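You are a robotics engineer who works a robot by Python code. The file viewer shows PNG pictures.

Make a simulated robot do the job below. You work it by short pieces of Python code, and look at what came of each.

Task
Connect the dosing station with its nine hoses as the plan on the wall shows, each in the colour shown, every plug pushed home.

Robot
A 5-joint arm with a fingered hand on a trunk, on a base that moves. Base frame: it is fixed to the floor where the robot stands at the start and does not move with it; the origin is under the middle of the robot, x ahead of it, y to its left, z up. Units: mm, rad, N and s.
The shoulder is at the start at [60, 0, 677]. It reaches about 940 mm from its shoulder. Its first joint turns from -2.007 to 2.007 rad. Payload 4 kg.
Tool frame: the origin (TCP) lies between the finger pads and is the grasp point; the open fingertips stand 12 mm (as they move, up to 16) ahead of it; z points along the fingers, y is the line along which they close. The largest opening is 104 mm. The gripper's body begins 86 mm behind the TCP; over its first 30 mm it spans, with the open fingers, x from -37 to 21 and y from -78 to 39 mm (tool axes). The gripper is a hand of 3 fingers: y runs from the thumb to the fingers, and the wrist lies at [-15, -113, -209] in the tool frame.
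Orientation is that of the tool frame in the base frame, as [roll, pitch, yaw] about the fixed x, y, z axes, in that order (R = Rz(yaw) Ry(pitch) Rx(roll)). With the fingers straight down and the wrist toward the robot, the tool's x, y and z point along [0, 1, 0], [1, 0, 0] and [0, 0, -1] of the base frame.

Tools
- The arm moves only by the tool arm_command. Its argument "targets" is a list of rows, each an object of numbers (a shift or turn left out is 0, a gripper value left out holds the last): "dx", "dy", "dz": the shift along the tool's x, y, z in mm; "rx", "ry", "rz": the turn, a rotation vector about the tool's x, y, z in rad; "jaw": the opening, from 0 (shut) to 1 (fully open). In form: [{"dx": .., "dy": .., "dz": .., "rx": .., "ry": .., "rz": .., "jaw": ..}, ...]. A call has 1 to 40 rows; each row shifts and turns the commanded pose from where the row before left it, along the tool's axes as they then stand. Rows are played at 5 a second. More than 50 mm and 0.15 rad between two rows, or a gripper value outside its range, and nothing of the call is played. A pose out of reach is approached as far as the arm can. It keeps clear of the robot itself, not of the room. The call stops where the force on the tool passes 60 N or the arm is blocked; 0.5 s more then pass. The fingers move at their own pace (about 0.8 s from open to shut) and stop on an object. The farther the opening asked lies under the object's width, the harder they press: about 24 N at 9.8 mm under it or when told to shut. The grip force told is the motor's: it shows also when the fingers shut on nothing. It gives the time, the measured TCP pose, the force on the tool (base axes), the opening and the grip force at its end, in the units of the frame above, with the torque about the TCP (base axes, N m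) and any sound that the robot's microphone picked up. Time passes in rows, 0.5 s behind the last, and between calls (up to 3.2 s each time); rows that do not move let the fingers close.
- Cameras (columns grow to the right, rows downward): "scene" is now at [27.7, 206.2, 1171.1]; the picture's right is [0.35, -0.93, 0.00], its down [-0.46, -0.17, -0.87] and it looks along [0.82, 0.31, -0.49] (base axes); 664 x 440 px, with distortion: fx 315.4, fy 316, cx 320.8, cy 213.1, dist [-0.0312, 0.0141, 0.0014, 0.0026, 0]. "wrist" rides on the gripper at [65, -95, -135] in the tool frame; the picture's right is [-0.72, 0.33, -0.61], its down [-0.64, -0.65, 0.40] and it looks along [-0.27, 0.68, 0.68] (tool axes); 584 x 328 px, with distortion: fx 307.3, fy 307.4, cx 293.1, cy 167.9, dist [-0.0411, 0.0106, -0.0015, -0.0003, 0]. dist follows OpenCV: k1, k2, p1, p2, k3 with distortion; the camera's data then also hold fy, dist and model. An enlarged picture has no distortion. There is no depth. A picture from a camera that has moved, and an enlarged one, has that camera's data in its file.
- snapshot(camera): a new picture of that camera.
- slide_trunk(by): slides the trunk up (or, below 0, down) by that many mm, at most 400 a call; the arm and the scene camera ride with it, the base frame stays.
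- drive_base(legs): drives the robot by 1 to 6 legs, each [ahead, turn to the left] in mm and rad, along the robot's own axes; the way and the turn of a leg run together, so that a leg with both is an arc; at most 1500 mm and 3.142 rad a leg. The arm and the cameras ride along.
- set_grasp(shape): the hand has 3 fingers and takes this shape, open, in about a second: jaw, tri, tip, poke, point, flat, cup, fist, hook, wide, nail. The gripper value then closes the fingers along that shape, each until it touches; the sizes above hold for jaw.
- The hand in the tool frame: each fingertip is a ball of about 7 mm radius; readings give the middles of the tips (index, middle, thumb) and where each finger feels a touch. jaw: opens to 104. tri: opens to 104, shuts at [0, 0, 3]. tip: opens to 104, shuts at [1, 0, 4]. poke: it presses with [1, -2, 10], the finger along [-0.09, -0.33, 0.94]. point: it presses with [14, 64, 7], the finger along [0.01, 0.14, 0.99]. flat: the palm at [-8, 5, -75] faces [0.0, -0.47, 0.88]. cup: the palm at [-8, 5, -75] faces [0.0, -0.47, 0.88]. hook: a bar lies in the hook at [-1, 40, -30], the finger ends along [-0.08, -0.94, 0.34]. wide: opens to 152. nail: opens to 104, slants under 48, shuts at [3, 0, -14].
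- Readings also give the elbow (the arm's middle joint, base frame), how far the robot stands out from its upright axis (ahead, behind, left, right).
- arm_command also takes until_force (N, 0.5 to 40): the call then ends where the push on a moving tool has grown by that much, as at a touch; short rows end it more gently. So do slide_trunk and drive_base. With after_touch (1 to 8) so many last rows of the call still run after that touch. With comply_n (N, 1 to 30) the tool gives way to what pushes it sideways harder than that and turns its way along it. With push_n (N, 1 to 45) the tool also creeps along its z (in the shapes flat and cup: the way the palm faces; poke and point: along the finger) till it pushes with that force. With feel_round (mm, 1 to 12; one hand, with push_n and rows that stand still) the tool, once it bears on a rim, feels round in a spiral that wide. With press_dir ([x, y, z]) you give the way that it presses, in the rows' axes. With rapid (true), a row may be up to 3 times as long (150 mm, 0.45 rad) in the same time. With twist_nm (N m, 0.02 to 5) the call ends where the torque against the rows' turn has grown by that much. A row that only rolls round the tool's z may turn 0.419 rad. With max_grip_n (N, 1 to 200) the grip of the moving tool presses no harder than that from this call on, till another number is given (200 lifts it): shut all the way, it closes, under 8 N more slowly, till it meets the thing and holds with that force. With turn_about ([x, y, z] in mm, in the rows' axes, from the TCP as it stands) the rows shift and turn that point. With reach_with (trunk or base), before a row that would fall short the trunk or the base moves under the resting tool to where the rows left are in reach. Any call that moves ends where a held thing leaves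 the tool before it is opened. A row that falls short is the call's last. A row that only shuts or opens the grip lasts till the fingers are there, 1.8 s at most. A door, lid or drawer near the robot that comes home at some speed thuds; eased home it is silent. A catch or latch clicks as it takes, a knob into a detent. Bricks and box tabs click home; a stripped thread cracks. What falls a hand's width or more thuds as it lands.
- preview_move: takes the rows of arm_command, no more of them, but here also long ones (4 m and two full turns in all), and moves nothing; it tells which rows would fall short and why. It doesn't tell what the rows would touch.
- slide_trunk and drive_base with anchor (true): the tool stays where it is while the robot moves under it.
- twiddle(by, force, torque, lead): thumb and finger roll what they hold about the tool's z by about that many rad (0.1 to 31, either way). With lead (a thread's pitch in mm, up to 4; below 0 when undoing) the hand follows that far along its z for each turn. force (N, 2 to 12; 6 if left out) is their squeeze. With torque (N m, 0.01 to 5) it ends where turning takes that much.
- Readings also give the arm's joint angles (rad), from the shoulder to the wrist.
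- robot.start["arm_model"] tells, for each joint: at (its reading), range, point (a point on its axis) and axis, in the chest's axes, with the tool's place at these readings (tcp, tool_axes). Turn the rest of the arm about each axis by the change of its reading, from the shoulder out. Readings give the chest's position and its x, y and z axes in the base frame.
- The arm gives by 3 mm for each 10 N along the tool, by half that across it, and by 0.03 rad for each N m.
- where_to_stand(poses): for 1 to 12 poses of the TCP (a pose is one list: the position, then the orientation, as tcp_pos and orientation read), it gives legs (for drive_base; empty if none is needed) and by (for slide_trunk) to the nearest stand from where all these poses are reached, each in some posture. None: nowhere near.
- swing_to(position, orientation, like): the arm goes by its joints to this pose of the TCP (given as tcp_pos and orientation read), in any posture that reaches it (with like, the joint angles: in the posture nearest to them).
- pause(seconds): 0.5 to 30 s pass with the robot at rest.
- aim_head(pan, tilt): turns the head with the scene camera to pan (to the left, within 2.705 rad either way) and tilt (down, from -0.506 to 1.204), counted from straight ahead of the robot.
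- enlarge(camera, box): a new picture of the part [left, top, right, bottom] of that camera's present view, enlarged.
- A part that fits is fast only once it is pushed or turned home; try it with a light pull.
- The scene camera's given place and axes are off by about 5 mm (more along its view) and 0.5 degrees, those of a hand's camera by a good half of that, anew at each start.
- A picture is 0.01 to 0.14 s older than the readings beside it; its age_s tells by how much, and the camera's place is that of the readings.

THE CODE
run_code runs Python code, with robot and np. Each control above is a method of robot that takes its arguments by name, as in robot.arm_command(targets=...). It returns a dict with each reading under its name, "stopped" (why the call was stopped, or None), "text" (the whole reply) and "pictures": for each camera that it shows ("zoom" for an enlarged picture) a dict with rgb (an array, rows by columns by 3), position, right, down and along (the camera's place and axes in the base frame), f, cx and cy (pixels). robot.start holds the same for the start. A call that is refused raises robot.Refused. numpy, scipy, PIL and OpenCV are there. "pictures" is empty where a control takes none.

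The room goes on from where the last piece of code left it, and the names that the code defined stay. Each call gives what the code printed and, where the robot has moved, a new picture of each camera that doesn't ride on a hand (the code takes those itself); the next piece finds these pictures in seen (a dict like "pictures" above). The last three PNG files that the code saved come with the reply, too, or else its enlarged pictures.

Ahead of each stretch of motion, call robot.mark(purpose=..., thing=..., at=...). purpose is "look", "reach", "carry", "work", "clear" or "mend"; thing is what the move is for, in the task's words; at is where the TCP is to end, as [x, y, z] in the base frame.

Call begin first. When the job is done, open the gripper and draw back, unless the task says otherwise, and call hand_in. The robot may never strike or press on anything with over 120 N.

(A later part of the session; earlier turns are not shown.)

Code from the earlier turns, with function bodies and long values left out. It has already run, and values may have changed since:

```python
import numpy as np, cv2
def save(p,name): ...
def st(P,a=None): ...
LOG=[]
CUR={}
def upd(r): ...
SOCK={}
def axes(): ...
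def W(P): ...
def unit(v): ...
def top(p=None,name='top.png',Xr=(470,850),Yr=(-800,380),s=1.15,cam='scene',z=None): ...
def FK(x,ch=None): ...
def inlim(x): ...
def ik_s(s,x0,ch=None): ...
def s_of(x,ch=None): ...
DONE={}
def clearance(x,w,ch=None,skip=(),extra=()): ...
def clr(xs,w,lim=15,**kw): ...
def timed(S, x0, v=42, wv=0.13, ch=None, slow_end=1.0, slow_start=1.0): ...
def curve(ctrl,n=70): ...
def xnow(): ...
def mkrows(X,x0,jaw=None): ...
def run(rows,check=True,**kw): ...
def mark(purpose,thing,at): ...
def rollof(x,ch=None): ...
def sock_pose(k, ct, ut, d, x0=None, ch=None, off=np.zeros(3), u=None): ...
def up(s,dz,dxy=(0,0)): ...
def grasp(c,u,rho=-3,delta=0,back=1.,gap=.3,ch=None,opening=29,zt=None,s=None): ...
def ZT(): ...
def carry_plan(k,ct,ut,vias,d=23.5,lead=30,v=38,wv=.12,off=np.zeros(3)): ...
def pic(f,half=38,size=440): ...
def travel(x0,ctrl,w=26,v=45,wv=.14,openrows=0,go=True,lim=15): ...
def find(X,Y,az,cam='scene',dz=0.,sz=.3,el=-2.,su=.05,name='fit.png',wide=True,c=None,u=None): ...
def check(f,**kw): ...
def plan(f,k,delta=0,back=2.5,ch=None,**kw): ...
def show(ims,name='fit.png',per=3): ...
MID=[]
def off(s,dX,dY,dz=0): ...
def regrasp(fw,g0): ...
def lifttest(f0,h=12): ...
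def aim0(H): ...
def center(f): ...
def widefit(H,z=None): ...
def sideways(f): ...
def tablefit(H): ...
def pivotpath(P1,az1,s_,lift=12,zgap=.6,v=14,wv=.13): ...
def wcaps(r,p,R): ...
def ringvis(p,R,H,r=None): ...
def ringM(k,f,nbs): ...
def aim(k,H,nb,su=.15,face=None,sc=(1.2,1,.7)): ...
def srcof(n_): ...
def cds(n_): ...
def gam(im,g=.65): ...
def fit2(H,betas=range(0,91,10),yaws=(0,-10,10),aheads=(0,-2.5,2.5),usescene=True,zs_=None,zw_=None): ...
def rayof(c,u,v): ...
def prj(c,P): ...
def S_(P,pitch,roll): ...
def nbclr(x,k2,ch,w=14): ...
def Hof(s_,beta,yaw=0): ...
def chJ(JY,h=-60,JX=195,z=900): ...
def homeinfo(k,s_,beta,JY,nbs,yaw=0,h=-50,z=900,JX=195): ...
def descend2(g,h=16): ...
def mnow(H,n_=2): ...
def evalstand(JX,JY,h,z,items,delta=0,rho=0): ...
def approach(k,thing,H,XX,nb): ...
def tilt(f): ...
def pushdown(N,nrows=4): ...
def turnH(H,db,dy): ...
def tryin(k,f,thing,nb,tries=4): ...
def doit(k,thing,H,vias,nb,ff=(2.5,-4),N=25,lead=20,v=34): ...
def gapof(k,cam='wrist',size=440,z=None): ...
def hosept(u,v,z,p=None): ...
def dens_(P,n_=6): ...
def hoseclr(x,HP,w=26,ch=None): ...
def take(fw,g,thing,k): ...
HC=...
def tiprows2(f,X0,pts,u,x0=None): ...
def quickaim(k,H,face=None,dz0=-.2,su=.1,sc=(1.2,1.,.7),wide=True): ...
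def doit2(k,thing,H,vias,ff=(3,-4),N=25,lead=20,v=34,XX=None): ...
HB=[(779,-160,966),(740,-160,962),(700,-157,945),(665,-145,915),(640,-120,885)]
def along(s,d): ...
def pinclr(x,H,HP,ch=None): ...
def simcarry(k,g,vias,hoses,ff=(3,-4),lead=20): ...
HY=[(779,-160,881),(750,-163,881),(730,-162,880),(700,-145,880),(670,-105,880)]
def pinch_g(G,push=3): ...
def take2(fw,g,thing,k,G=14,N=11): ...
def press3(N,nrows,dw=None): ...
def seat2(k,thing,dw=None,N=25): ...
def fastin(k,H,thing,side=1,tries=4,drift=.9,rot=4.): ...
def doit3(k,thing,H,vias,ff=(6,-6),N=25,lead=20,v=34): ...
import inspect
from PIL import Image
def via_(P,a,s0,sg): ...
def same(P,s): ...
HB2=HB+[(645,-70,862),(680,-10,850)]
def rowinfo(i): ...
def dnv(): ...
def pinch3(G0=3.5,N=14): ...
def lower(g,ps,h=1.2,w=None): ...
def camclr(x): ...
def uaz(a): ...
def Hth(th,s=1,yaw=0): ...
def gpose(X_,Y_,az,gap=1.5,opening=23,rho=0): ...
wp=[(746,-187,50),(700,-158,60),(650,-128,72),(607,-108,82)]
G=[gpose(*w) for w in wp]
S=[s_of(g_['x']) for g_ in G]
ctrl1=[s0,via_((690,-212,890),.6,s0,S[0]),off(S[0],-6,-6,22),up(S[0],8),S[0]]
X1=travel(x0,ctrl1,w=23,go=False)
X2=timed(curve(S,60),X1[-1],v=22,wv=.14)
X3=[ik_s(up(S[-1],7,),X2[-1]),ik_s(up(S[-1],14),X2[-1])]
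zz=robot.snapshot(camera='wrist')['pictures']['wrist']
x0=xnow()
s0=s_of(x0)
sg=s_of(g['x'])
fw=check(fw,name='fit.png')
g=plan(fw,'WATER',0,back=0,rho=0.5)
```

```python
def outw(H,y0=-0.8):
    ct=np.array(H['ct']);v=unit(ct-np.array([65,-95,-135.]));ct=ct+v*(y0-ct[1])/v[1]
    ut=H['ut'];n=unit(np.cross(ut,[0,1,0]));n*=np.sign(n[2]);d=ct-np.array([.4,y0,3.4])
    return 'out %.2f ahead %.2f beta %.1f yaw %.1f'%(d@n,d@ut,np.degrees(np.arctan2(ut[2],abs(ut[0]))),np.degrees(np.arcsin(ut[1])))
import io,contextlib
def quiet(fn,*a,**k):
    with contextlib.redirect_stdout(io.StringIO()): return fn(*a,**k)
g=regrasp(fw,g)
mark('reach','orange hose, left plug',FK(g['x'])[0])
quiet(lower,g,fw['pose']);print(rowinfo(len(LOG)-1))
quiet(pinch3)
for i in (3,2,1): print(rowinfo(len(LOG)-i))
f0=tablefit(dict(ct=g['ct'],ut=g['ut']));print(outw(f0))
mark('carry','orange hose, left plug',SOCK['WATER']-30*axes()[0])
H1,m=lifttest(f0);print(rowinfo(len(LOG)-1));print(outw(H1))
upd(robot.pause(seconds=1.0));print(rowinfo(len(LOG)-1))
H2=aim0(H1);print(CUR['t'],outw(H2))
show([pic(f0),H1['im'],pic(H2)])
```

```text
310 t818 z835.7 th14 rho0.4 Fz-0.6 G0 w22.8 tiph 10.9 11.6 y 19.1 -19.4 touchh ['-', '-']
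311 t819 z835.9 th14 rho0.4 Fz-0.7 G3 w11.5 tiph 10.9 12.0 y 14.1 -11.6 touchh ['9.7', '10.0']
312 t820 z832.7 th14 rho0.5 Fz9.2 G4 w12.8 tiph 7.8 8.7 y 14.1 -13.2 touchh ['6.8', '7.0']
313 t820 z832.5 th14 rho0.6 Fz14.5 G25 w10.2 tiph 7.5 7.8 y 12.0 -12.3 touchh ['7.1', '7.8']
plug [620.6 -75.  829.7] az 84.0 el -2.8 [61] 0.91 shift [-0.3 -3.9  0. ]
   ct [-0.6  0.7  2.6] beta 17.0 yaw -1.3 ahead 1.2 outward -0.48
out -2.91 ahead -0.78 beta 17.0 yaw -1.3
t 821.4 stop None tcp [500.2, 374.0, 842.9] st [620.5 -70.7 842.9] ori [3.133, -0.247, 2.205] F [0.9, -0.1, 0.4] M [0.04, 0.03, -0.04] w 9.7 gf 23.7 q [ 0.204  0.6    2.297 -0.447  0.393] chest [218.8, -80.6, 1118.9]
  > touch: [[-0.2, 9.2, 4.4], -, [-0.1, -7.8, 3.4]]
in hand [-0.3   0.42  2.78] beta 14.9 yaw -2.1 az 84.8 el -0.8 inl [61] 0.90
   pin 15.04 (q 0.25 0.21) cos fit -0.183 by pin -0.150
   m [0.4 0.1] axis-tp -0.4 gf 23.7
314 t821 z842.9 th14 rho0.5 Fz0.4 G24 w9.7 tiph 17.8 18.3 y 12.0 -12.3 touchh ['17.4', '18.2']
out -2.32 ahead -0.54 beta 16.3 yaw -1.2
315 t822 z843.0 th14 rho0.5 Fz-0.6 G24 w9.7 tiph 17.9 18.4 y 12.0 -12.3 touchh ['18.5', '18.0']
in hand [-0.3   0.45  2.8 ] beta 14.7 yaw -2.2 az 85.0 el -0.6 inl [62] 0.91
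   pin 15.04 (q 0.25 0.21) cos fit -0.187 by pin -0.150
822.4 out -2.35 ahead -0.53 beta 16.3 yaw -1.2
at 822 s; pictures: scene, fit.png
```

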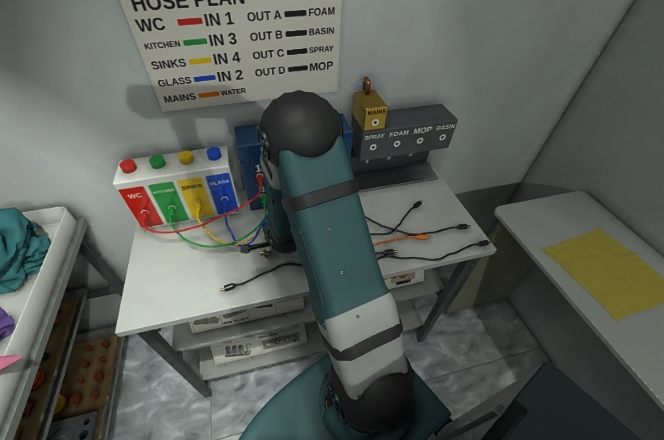

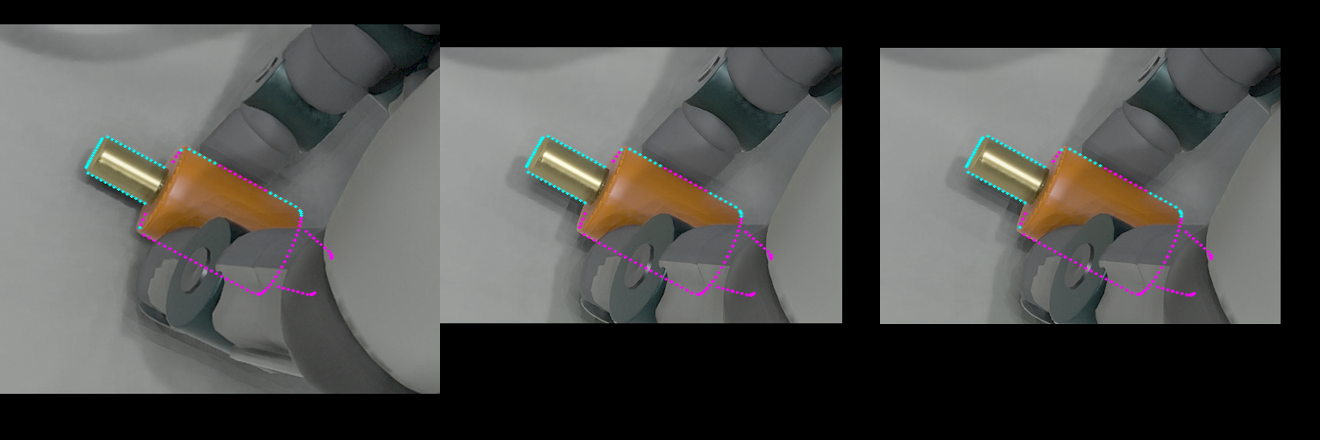

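```python
vias=[((606,-122,862),.15),((612,-190,900),.6),((685,-218,921),.95)]
Hf=turnH(H2,3,-3)
x0,X=carry_plan('WATER',Hf['ct'],Hf['ut'],vias,d=17.5,lead=20,v=36,wv=.14)
cl=[min(pinclr(x,Hf,HB2),pinclr(x,Hf,HY)) for x in X];print(cl)
if min(cl)>8:
    res_=doit3('WATER','orange hose, left plug',H2,vias,ff=(3,-3),lead=20,v=36)
    print(res_[1] if res_ else None)
    for f in MID: print(outw(f))
    show([pic(f) for f in MID[-3:]])
```

```text
rows 18 lim True path {'table': (11.6, 'ttip', 0), 'unit': (8.4, 'cam', 17)} pin gap 4.3 home {'unit': (1.2, 'ttip', 0), 'plug 2': (19.6, 'tprox', 0)} roll 38.0 q [0.479 0.777 1.451 0.693 1.747]
[20.5, 21.6, 22.9, 21.7, 19.3, 16.3, 20.4, 26.9, 32.0, 35.3, 40.7, 47.0, 50.5, 51.7, 50.8, 50.6, 51.3, 51.6]
rows 18 lim True path {'table': (11.6, 'ttip', 0), 'unit': (8.3, 'cam', 17)} pin gap 4.3 home {'unit': (1.2, 'ttip', 0), 'plug 2': (19.7, 'tprox', 0)} roll 38.0 q [0.479 0.777 1.451 0.692 1.747]
t 826.4 stop None tcp [715.3, 381.1, 924.6] st [ 782.  -213.   924.6] ori [-2.455, -0.224, 0.487] F [-0.2, -0.3, -0.7] M [-0.01, -0.03, 0.02] w 9.6 gf 24.3 q [0.483 0.724 1.541 0.649 1.74 ] chest [218.7, -80.8, 1119.0]
  > touch: [[0.4, 8.9, 3.8], -, [-1.0, -7.7, 4.1]]
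   aim t 826.4 [-0.5  0.   3.1] b 11 y -9 az -1.6 el 9.7 fit 0.97 ring [-0.4  0.2 -0.2] 68 err [-4.9 -2.5  4.3]
t 828.3 stop stopped in row 3: the held thing left the tool; the commanded pose is now the measured one tcp [718.0, 383.6, 921.6] st [ 785.7 -213.1  921.6] ori [-2.471, -0.156, 0.507] F [0.3, 0.1, 0.5] M [-0.03, -0.01, 0.01] w 0.0 gf 10.8 q [0.483 0.771 1.449 0.763 1.726] chest [218.6, -81.0, 1119.0]
  > stopped in row 3: the held thing left the tool; the commanded pose is now the measured one
LOST
False
out -1.47 ahead -0.62 beta 10.8 yaw -8.8
at 829 s; pictures: scene, fit.png
```

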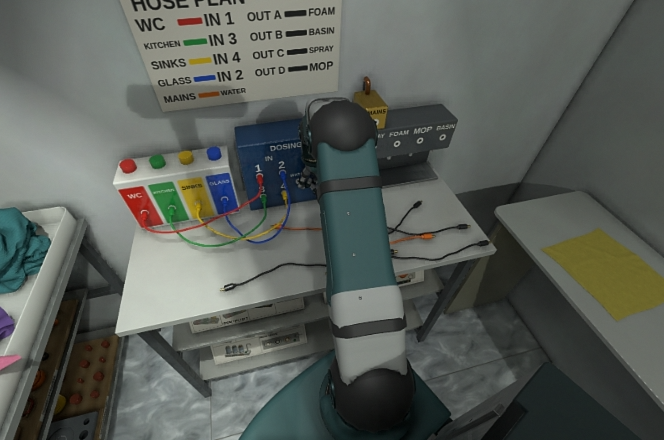

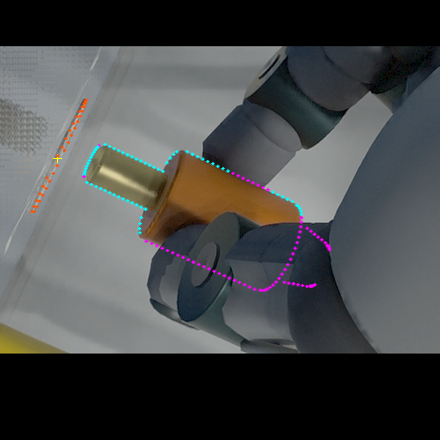

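```python
for i,e in enumerate(LOG):
    if e.get('shape')!='tip':
        print(e.get('shape'),rowinfo(i),e['fingertips'],e.get('touch'),str(e['stopped'])[:30])
t_=top(Xr=(470,830),Yr=(-780,120),s=1.5)
zz=robot.snapshot(camera='wrist')['pictures']['wrist']
Image.fromarray(zz['rgb']).resize((1168,656),Image.LANCZOS).save('/tmp/w.png')
```

```text
jaw 0 t7 z1455.2 th3 rho28.4 Fz-0.4 G0 w103.7 tiph 658.8 604.1 y 58.1 -59.2 touchh ['-', '-'] [[5.3, 58.1, 3.4], [-10.3, 59.4, 4.2], [-0.1, -59.2, 1.9]] None None
jaw 1 t12 z1031.5 th0 rho0.2 Fz0.2 G0 w37.0 tiph 205.8 206.7 y 25.1 -24.8 touchh ['-', '-'] [[5.4, 25.1, 4.5], [-10.5, 25.0, 4.5], [-0.6, -24.8, 3.4]] None None
jaw 2 t13 z1031.6 th-0 rho0.2 Fz-0.2 G0 w37.5 tiph 205.9 207.8 y 25.1 -26.0 touchh ['-', '-'] [[5.4, 25.1, 4.5], [-10.5, 25.0, 4.5], [-0.6, -26.0, 2.4]] None None
jaw 3 t19 z1033.1 th-0 rho0.1 Fz0.9 G0 w37.5 tiph 207.4 209.4 y 25.1 -26.0 touchh ['-', '-'] [[5.4, 25.1, 4.5], [-10.5, 25.0, 4.5], [-0.6, -26.0, 2.4]] None None
jaw 4 t20 z1033.1 th-0 rho0.3 Fz0.1 G0 w37.5 tiph 207.4 209.3 y 25.1 -26.0 touchh ['-', '-'] [[5.4, 25.1, 4.5], [-10.5, 25.0, 4.5], [-0.6, -26.0, 2.4]] None None
jaw 5 t24 z863.0 th29 rho9.0 Fz-0.8 G0 w32.1 tiph 45.1 35.7 y 23.1 -24.5 touchh ['-', '-'] [[5.4, 23.1, 3.3], [-10.3, 23.4, 4.7], [0.8, -24.5, 3.0]] None None
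jaw 6 t26 z836.6 th29 rho8.9 Fz0.9 G0 w31.6 tiph 18.7 9.6 y 23.1 -22.9 touchh ['-', '0.4'] [[5.4, 23.1, 3.3], [-10.3, 23.4, 4.7], [1.3, -22.9, 3.2]] [None, None, [-4.5, -24.6, 10.4]] stopped in row 8: the force on
jaw 7 t29 z837.2 th29 rho5.1 Fz3.1 G20 w9.2 tiph 16.6 13.4 y 7.9 -13.0 touchh ['13.5', '11.1'] [[5.9, 7.9, 3.3], [-11.5, 11.6, 4.3], [0.0, -13.0, 1.6]] [[5.5, 4.3, 6.2], [-9.4, 6.5, 4.3], [-0.6, -9.3, 4.2]] None
jaw 8 t31 z852.8 th29 rho5.0 Fz0.1 G22 w0.0 tiph 30.6 27.9 y 3.8 -6.0 touchh ['-', '-'] [[5.5, 3.8, 4.5], [-10.6, 4.3, 2.4], [-1.5, -6.0, 2.7]] None stopped in row 6: the held thi
nail 220 t638 z926.3 th28 rho-2.0 Fz-0.6 G0 w99.7 tiph 100.7 105.5 y 58.4 -57.7 touchh ['-', '-'] [[0.1, 58.4, 2.6], [-9.5, -3.3, -46.5], [0.0, -57.7, 1.7]] None None
nail 221 t641 z847.3 th34 rho0.1 Fz-0.7 G0 w26.9 tiph 38.4 39.5 y 21.3 -20.9 touchh ['-', '-'] [[1.3, 21.3, -14.0], [-9.4, -4.6, -47.4], [2.0, -20.9, -14.9]] None None
nail 222 t642 z889.2 th34 rho0.2 Fz0.6 G0 w26.9 tiph 80.4 81.4 y 21.3 -20.9 touchh ['-', '-'] [[1.3, 21.3, -14.0], [-9.4, -4.6, -47.4], [2.0, -20.9, -14.9]] None None
at 829 s; pictures: top.png, w.png
```

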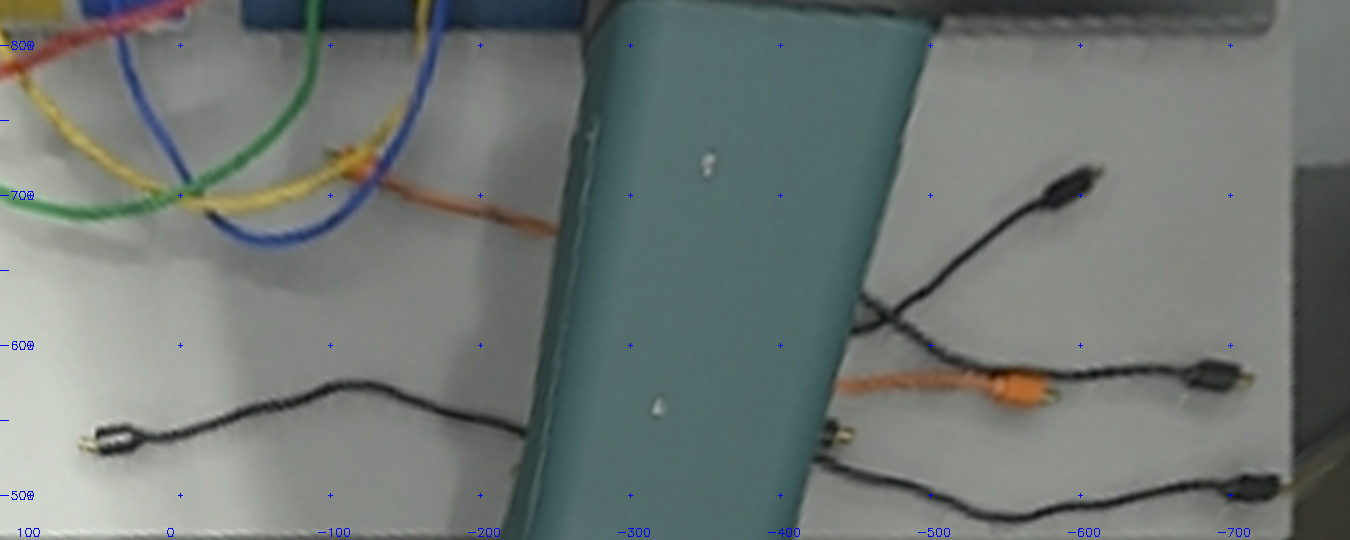

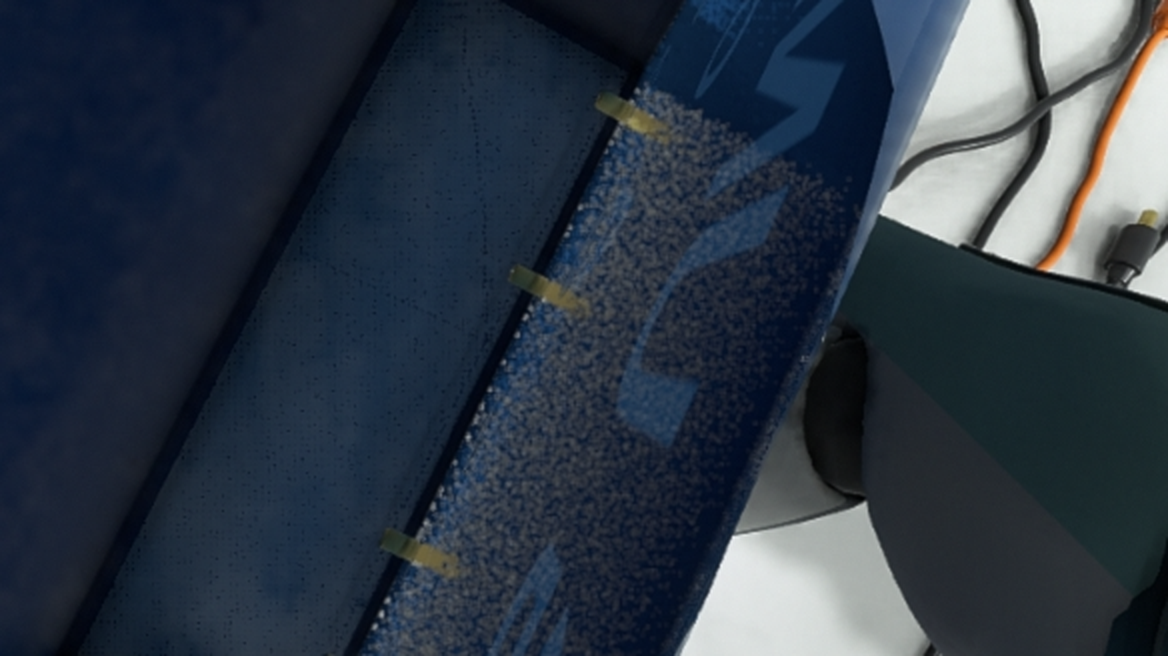

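```python
def handview(f,size=640,span=56):
    z=f['pics'][0];p,R=f['pose']
    C=np.array(z['position']);tgt=p+R@np.array([2,0,2.])
    a=unit(tgt-C);r_=R@np.array([-0.72,0.33,-0.61]);r_=unit(r_-(r_@a)*a);d_=np.cross(a,r_)
    D=np.linalg.norm(tgt-C);g_=(np.arange(size)-size/2)*span/size
    U,V=np.meshgrid(g_,g_);P=a*D+U[...,None]*r_+V[...,None]*d_
    x=P@np.array(z['right']);y=P@np.array(z['down']);w=P@np.array(z['along'])
    im=cv2.remap(z['rgb'],(z['cx']+z['f']*x/w).astype(np.float32),(z['cy']+z['f']*y/w).astype(np.float32),cv2.INTER_CUBIC)
    return (255*(im/255.)**.6).astype(np.uint8)
A=handview(H2);B=handview(MID[0])
def edg(im): return cv2.Canny(cv2.GaussianBlur(im,(0,0),1.6),14,34)
Bc=B.copy();Bc[edg(A)>0]=(0,255,0)
save(np.hstack([A,Bc]),'cmp.png')
for i in (-4,-3,-2): print(LOG[i]['t'],LOG[i]['fingertips'],LOG[i].get('touch'))
```

```text
821.4 [[-0.4, 12.0, 3.9], [-7.1, -2.0, -58.9], [-0.2, -12.3, 3.3]] [[-0.2, 9.2, 4.4], None, [-0.1, -7.8, 3.4]]
822.4 [[-0.4, 12.0, 3.9], [-7.1, -2.0, -58.9], [-0.2, -12.3, 3.3]] [[-0.2, 8.3, 3.3], None, [-0.3, -7.2, 3.7]]
826.4 [[-0.4, 12.0, 3.9], [-7.1, -2.0, -58.9], [-1.2, -10.9, 2.9]] [[0.4, 8.9, 3.8], None, [-1.0, -7.7, 4.1]]
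at 829 s; pictures: cmp.png
```

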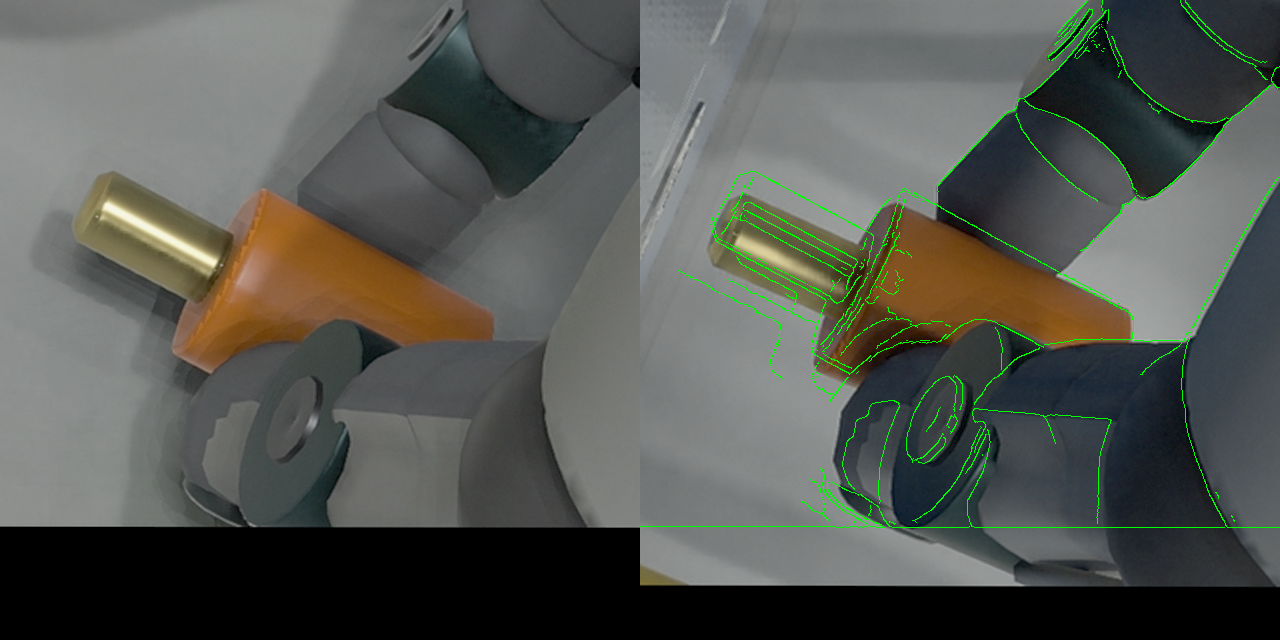

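```python
def hinfo(k,s_,th,JY,JX=160,zc=1119,nb=(),hoses=(),yaw=0,d=0,h=0):
    ch=chJ(JY,h,JX,zc);H_=Hth(th,s_,yaw)
    xs,e=sock_pose(k,H_['ct'],H_['ut'],d,ch=ch,x0=np.array([0,.8,1.3,.5,2.*s_]))
    old=dict(DONE)
    for n_ in nb: DONE[n_]='x'
    c_=clearance(xs,14,ch=ch)
    c2=clearance(xs,14,ch=ch,skip=('ttip','tip','tdist','dist'))
    DONE.clear();DONE.update(old)
    o={k_:(round(float(v[0]),1),str(v[1])) for k_,v in c_.items() if v[0]<20 and k_.startswith('plug')}
    o.update({k_:(round(float(v[0]),1),str(v[1])) for k_,v in c2.items() if v[0]<12 and not k_.startswith('plug')})
    print(k,s_,'th',th,'JY',JY,xs.round(2),inlim(xs) and e<.1,'roll',rollof(xs,ch).round(),o,[hoseclr(xs,HP,14,ch=ch)[0] for HP in hoses])
    return xs,ch
for JY in (-187,-330,-480):
    for th in (20,30,38,45,52):
        hinfo('WATER',-1,th,JY,hoses=(HB,HY))
```

```text
WATER -1 th 20 JY -187 [-0.03  0.81  1.38  0.68 -1.76] True roll 38.0 {'plug 2': (-12.9, 'palm'), 'unit': (0.6, 'wrist')} [(-11.8, 'palm'), (27.4, 'prox')]
WATER -1 th 30 JY -187 [-0.03  0.74  1.55  0.44 -1.87] True roll 40.0 {'plug 4': (19.0, 'prox'), 'plug 2': (-5.1, 'palm'), 'unit': (11.0, 'tprox')} [(-16.6, 'palm'), (23.0, 'prox')]
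WATER -1 th 38 JY -187 [-0.03  0.7   1.67  0.26 -1.98] True roll 43.0 {'plug 4': (16.6, 'prox'), 'plug 2': (4.4, 'palm')} [(-20.7, 'palm'), (19.1, 'prox')]
WATER -1 th 45 JY -187 [-0.03  0.68  1.75  0.11 -2.08] True roll 46.0 {'plug 4': (14.1, 'prox'), 'plug 2': (13.0, 'palm')} [(-24.4, 'palm'), (15.3, 'prox')]
WATER -1 th 52 JY -187 [-0.03  0.67  1.83 -0.04 -2.19] True roll 50.0 {'plug 4': (11.6, 'prox')} [(-26.7, 'palm'), (11.9, 'prox')]
WATER -1 th 20 JY -330 [-0.24  0.86  1.28  0.72 -1.53] True roll 35.0 {'plug 2': (-12.4, 'palm'), 'unit': (0.6, 'wrist')} [(-11.3, 'palm'), (30.5, 'prox')]
WATER -1 th 30 JY -330 [-0.24  0.78  1.47  0.47 -1.64] True roll 35.0 {'plug 2': (-5.2, 'palm'), 'unit': (11.0, 'tprox')} [(-16.2, 'palm'), (27.5, 'prox')]
WATER -1 th 38 JY -330 [-0.25  0.73  1.6   0.28 -1.73] True roll 36.0 {'plug 2': (4.1, 'palm')} [(-21.6, 'palm'), (24.6, 'prox')]
WATER -1 th 45 JY -330 [-0.25  0.71  1.69  0.12 -1.81] True roll 37.0 {'plug 2': (12.2, 'palm')} [(-28.5, 'palm'), (21.3, 'prox')]
WATER -1 th 52 JY -330 [-0.25  0.7   1.77 -0.03 -1.91] True roll 39.0 {'plug 4': (17.1, 'prox'), 'plug 2': (20.0, 'palm')} [(-23.3, 'palm'), (17.8, 'prox')]
WATER -1 th 20 JY -480 [-0.45  1.01  0.99  0.83 -1.32] True roll 31.0 {'plug 2': (-10.8, 'palm'), 'unit': (0.6, 'wrist')} [(-9.5, 'palm'), (33.6, 'prox')]
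WATER -1 th 30 JY -480 [-0.45  0.9   1.24  0.55 -1.41] True roll 29.0 {'plug 2': (-3.8, 'palm'), 'unit': (11.0, 'tprox')} [(-12.3, 'palm'), (32.3, 'prox')]
WATER -1 th 38 JY -480 [-0.45  0.84  1.39  0.33 -1.49] True roll 28.0 {'plug 2': (3.2, 'm1')} [(-15.2, 'palm'), (30.6, 'prox')]
WATER -1 th 45 JY -480 [-0.45  0.81  1.51  0.15 -1.55] True roll 27.0 {'plug 2': (9.6, 'm1')} [(-17.9, 'palm'), (28.4, 'prox')]
WATER -1 th 52 JY -480 [-0.45  0.79  1.6  -0.02 -1.63] True roll 27.0 {'plug 2': (15.9, 'm1')} [(-16.7, 'palm'), (25.6, 'prox')]
at 829 s; pictures: none, as the robot has not moved
```

```python
fs=find(571,-560,-92,'scene',name='fit.png')
g=plan(fs,'WATER',5,back=0,rho=0.5)
x0=xnow();s0=s_of(x0);sg=s_of(g['x'])
uo=fs['u']*np.array([1,1,0])
sh=sg.copy();sh[:3]+=-22*uo+np.array([0,0,24])
ctrl=[s0,off(s0,-55,-3,0),via_((650,-300,935),.35,s0,sg),via_((585,-470,900),.9,s0,sg),up(sh,12),sh]
X=travel(x0,ctrl,w=24,go=False,v=48,wv=.145)
print([hoseclr(x,HB,24)[0] for x in X[:10]])
```

```text
plug [ 570.1 -560.2  829.7] az -96.8 el -3.3 [147] 0.99 shift [-0.9 -0.2  0. ]
grasp [ 1.093  0.761  2.107 -0.613 -0.893] s -1.0 beta 40.5 True {'table': (-0.0, 'ttip', 0)} | home [ 0.363  0.701  1.678  0.218 -2.014] True roll 44.0 {'unit': (-1.4, 'ttip', 0), 'plug 4': (15.4, 'prox', 0), 'plug 2': (3.4, 'palm', 0)}
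rows 21 lim True {'unit': (4.6, 'cam', 0)}
[(23.9, 'tprox'), (26.9, 'tprox'), (38.9, 'tprox'), (57.2, 'tprox'), (75.0, 'tdist'), (94.5, 'ttip'), (115.0, 'ttip'), (136.1, 'ttip'), (157.5, 'ttip'), (179.1, 'tprox')]
at 829 s; pictures: fit.png
```

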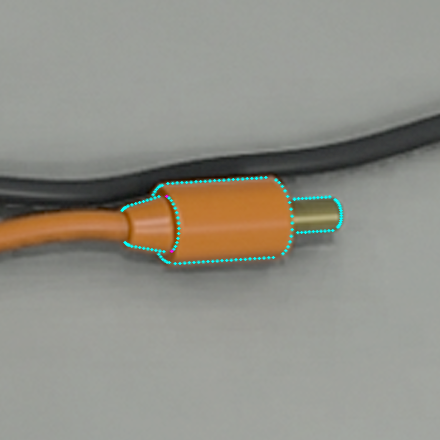

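```python
sh=sg.copy();sh[:3]+=-50*uo+np.array([0,0,20])
ctrl=[s0,off(s0,-55,-3,0),via_((650,-300,935),.35,s0,sg),via_((588,-455,895),.9,s0,sg),up(sh,12),sh]
mark('reach','orange hose, right plug',sh[:3])
travel(x0,ctrl,w=24,v=48,wv=.145)
zz=robot.snapshot(camera='wrist')['pictures']['wrist']
top(p=zz,name='topw.png',Xr=(500,700),Yr=(-720,-400),s=3.2,cam='wrist')
t_=top(Xr=(470,830),Yr=(-780,120),s=1.5)
```

```text
rows 21 lim True {'unit': (4.6, 'cam', 0)}
t 833.1 stop None tcp [767.6, 25.5, 853.9] st [ 576.2 -507.7  853.9] ori [3.128, 0.645, 2.364] F [-1.0, -0.5, 0.0] M [-0.03, 0.02, 0.03] w 21.8 gf 0.1 q [ 1.014  0.665  2.218 -0.627 -0.888] chest [218.9, -80.8, 1119.0]
at 833 s; pictures: scene, topw.png, top.png
```

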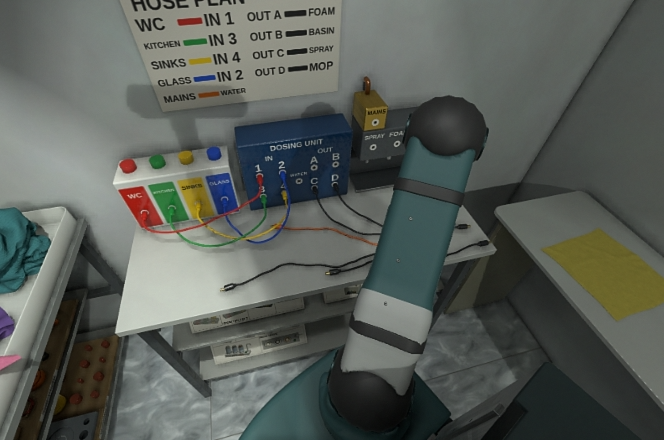

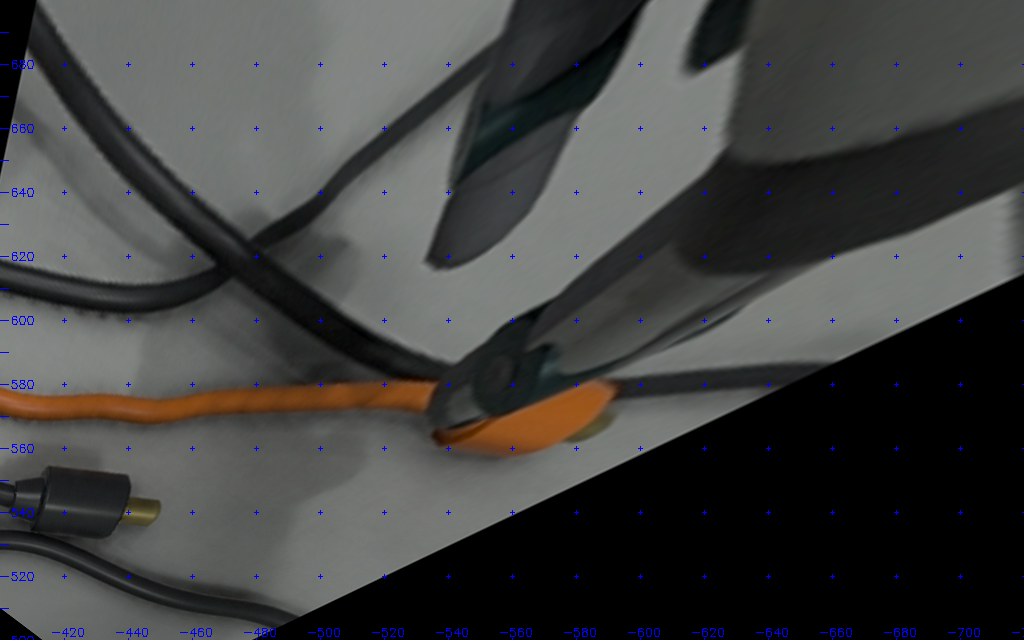

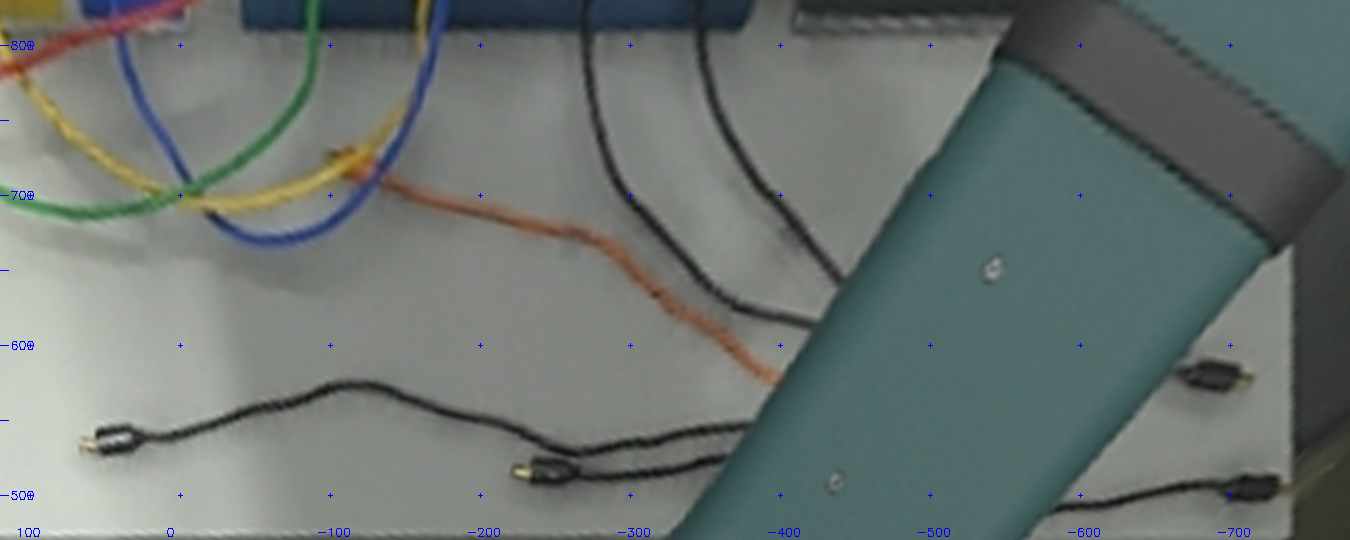

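```python
wp=[(574,-468,-84),(576,-505,-86),(573,-535,-88),(570.5,-560,-88)]
G=[gpose(*w,gap=1.6,opening=28,rho=.5) for w in wp];print([(g_['beta'],g_['ok']) for g_ in G])
S=[s_of(g_['x']) for g_ in G]
Sp=s_of(gpose(592,-561,-86,gap=1.6,opening=28,rho=.5)['x']);Sq=s_of(gpose(587,-561,-86,gap=2.5,opening=28,rho=.5)['x'])
x0=xnow();s0=s_of(x0)
X1=timed(curve([s0,up(S[0],17),up(S[0],8),S[0]],40),x0,v=24,wv=.14)
X2=timed(curve(S,60),X1[-1],v=18,wv=.14)
X3=[ik_s(S[-1]+(Sp-S[-1])*a,X2[-1]) for a in (.5,1)]+[ik_s(Sq,X2[-1])]
XX=list(X1)+list(X2)+X3;print(len(XX),clr(XX,28,15),[np.round(st(FK(x)[0])).tolist() for x in XX])
mark('reach','orange hose, right plug',Sq[:3])
r=run(mkrows(XX,x0,28))
zz=robot.snapshot(camera='wrist')['pictures']['wrist']
top(p=zz,name='topw.png',Xr=(500,700),Yr=(-720,-400),s=3.2,cam='wrist')
fw=find(585,-561,-88,'wrist',name='fit.png')
```

```text
[(np.float64(36.5), True), (np.float64(38.4), True), (np.float64(39.6), True), (np.float64(43.1), True)]
18 {'table': (1.5, 'ttip', 16)} [[576.0, -504.0, 854.0], [575.0, -493.0, 853.0], [574.0, -476.0, 851.0], [574.0, -466.0, 846.0], [574.0, -466.0, 838.0], [574.0, -466.0, 835.0], [574.0, -469.0, 835.0], [574.0, -478.0, 835.0], [575.0, -491.0, 835.0], [575.0, -509.0, 835.0], [574.0, -526.0, 835.0], [572.0, -540.0, 835.0], [571.0, -550.0, 835.0], [571.0, -556.0, 835.0], [570.0, -558.0, 835.0], [581.0, -558.0, 835.0], [592.0, -559.0, 835.0], [587.0, -559.0, 835.0]]
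t 837.0 stop None tcp [810.2, -4.1, 833.3] st [ 587.  -558.5  833.3] ori [3.128, 0.784, 2.388] F [-0.5, 0.5, 0.1] M [-0.03, 0.0, -0.05] w 26.0 gf 0.0 q [ 1.068  0.801  2.107 -0.742 -1.021] chest [218.7, -80.9, 1119.0]
plug [ 582.6 -561.3  829.7] az -93.4 el -0.2 [97] 1.0 shift [-2.4 -0.3  0. ]
at 837 s; pictures: scene, topw.png, fit.png
```

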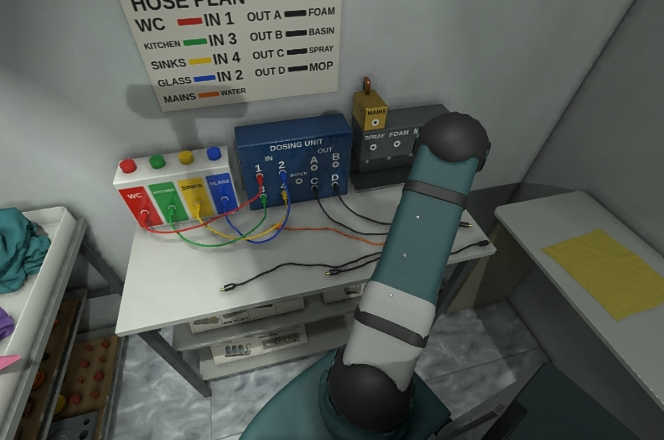

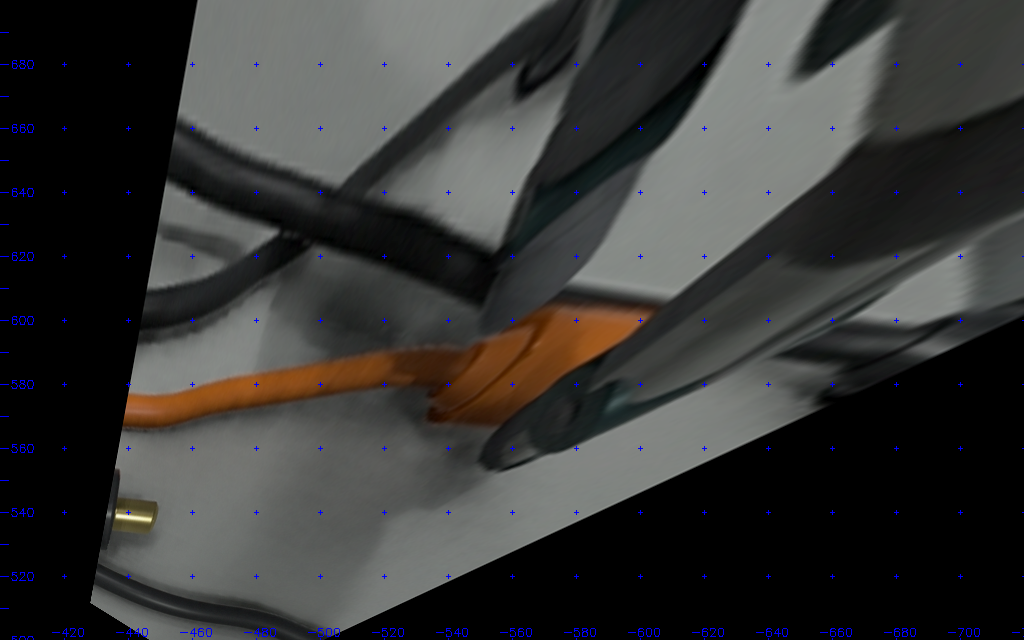

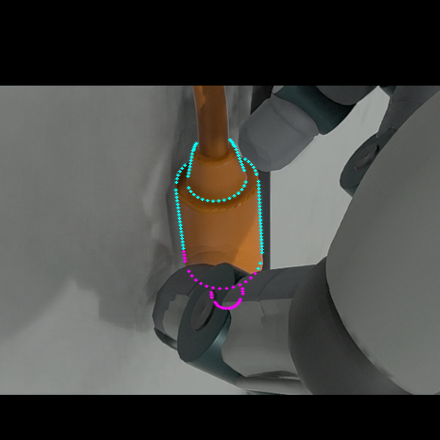

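```python
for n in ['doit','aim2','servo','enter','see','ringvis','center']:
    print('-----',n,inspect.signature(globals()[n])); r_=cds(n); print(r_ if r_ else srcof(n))
```

```text
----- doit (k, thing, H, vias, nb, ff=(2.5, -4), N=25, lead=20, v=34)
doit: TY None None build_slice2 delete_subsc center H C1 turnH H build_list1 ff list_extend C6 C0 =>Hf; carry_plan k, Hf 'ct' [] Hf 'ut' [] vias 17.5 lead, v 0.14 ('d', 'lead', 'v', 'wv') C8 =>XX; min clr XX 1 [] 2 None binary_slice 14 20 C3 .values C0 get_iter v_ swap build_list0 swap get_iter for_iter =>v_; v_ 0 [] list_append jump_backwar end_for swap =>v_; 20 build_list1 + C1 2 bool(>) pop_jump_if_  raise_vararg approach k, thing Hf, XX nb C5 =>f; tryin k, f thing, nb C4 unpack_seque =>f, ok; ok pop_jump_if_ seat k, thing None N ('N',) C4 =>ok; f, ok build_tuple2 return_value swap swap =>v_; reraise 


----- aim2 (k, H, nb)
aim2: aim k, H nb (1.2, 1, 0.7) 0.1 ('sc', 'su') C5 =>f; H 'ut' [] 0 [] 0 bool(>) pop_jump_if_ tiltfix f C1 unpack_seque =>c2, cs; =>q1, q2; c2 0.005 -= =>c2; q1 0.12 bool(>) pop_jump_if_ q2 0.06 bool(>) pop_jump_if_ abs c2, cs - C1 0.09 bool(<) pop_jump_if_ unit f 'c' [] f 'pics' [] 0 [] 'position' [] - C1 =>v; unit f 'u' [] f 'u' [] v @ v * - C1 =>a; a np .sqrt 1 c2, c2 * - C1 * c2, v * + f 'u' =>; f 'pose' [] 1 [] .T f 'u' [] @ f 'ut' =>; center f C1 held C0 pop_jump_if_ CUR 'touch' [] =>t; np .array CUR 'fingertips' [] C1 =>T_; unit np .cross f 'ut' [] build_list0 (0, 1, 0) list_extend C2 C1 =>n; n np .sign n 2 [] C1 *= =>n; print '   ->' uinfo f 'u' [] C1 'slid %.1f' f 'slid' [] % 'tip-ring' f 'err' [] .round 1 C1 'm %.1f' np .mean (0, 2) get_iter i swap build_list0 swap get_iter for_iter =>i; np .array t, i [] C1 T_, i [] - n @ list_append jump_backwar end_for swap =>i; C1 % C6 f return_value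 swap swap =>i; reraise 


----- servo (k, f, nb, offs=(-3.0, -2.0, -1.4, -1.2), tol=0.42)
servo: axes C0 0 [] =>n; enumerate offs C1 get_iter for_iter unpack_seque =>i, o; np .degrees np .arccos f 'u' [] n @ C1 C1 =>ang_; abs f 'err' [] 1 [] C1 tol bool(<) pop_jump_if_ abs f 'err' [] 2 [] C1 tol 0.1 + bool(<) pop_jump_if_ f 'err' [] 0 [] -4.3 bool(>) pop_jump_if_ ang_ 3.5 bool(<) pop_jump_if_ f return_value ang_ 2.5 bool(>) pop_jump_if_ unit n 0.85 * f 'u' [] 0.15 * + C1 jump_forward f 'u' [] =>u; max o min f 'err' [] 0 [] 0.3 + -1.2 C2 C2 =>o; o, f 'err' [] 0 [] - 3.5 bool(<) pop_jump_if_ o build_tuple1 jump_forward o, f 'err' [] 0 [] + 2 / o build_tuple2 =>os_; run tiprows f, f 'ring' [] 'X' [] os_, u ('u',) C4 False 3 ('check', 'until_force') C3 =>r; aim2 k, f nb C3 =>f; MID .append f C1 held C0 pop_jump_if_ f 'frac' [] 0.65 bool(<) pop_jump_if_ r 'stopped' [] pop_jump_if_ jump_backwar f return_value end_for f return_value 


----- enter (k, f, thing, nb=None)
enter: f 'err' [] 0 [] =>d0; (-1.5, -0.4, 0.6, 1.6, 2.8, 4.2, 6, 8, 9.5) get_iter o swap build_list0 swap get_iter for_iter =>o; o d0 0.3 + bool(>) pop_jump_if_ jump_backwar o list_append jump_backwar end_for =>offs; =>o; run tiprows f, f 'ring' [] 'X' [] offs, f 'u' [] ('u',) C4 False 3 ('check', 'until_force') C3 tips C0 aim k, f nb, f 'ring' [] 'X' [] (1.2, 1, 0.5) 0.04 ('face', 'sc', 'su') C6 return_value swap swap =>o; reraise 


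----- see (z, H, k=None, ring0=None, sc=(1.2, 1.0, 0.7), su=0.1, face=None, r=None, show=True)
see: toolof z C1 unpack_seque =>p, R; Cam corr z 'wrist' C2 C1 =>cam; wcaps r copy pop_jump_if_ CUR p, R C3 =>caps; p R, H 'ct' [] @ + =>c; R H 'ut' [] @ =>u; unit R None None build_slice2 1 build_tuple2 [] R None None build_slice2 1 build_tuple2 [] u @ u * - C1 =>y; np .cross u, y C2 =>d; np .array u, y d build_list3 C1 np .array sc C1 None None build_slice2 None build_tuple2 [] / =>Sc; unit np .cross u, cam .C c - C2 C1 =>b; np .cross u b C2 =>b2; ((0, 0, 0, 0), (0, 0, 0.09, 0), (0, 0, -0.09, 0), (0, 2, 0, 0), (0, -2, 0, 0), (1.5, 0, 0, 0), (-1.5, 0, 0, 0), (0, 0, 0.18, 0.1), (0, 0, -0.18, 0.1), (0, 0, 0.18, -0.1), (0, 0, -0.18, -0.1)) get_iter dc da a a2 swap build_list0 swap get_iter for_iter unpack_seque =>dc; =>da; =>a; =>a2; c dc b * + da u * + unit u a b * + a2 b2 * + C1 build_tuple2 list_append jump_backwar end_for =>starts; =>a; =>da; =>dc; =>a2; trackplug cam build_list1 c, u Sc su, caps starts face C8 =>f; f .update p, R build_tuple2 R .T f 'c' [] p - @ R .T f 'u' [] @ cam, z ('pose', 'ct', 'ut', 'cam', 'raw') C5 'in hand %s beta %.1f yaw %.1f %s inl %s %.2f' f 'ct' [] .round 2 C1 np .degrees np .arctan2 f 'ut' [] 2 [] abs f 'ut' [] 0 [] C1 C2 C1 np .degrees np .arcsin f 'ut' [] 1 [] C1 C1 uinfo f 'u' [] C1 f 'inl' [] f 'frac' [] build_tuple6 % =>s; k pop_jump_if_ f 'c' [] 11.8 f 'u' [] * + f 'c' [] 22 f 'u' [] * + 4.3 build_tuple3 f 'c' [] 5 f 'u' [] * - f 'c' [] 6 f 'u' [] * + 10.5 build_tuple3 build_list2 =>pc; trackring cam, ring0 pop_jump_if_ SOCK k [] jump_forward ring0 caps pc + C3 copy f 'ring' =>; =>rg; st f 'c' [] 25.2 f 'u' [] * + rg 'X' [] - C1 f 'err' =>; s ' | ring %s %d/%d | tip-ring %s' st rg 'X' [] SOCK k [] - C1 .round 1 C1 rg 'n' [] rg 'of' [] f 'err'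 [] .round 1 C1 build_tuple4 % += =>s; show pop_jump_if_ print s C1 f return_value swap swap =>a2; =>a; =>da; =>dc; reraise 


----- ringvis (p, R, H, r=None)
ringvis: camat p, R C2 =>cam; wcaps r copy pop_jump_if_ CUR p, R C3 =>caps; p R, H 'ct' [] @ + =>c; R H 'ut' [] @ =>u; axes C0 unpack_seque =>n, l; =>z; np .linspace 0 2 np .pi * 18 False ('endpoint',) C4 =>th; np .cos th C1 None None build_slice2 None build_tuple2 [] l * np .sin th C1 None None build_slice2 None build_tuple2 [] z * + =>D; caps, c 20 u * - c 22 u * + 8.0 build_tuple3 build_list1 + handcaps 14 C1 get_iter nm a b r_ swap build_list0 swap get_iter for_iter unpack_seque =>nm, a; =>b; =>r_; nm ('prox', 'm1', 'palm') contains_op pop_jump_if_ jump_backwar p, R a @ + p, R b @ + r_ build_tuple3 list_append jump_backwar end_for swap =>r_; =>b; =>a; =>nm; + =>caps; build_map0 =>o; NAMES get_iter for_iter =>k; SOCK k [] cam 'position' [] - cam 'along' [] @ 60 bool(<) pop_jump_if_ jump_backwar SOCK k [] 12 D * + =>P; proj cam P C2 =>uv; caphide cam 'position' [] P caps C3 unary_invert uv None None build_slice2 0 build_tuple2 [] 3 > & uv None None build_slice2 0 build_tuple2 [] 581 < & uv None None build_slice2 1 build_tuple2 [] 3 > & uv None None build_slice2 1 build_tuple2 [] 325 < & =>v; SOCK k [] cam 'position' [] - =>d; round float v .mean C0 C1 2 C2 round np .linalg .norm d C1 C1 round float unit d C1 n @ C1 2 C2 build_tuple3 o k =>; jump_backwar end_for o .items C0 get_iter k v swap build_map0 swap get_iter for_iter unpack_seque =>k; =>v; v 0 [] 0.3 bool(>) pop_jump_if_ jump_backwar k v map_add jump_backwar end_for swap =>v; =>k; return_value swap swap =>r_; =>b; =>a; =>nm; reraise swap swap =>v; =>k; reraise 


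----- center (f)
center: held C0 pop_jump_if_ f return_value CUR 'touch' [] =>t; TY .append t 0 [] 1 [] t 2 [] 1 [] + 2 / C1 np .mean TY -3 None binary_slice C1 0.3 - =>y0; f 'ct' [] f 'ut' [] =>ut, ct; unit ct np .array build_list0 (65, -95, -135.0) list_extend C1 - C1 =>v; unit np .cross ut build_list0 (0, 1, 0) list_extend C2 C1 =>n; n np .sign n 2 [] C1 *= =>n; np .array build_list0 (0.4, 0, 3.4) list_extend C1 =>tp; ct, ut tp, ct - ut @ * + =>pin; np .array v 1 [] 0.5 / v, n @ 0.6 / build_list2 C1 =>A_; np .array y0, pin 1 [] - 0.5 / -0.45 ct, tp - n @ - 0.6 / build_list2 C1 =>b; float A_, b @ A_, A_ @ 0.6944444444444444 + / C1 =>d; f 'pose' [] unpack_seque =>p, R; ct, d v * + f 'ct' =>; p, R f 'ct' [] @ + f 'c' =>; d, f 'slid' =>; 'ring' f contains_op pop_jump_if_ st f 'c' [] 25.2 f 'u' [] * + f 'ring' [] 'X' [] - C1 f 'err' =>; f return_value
at 837 s; pictures: none, as the robot has not moved
```

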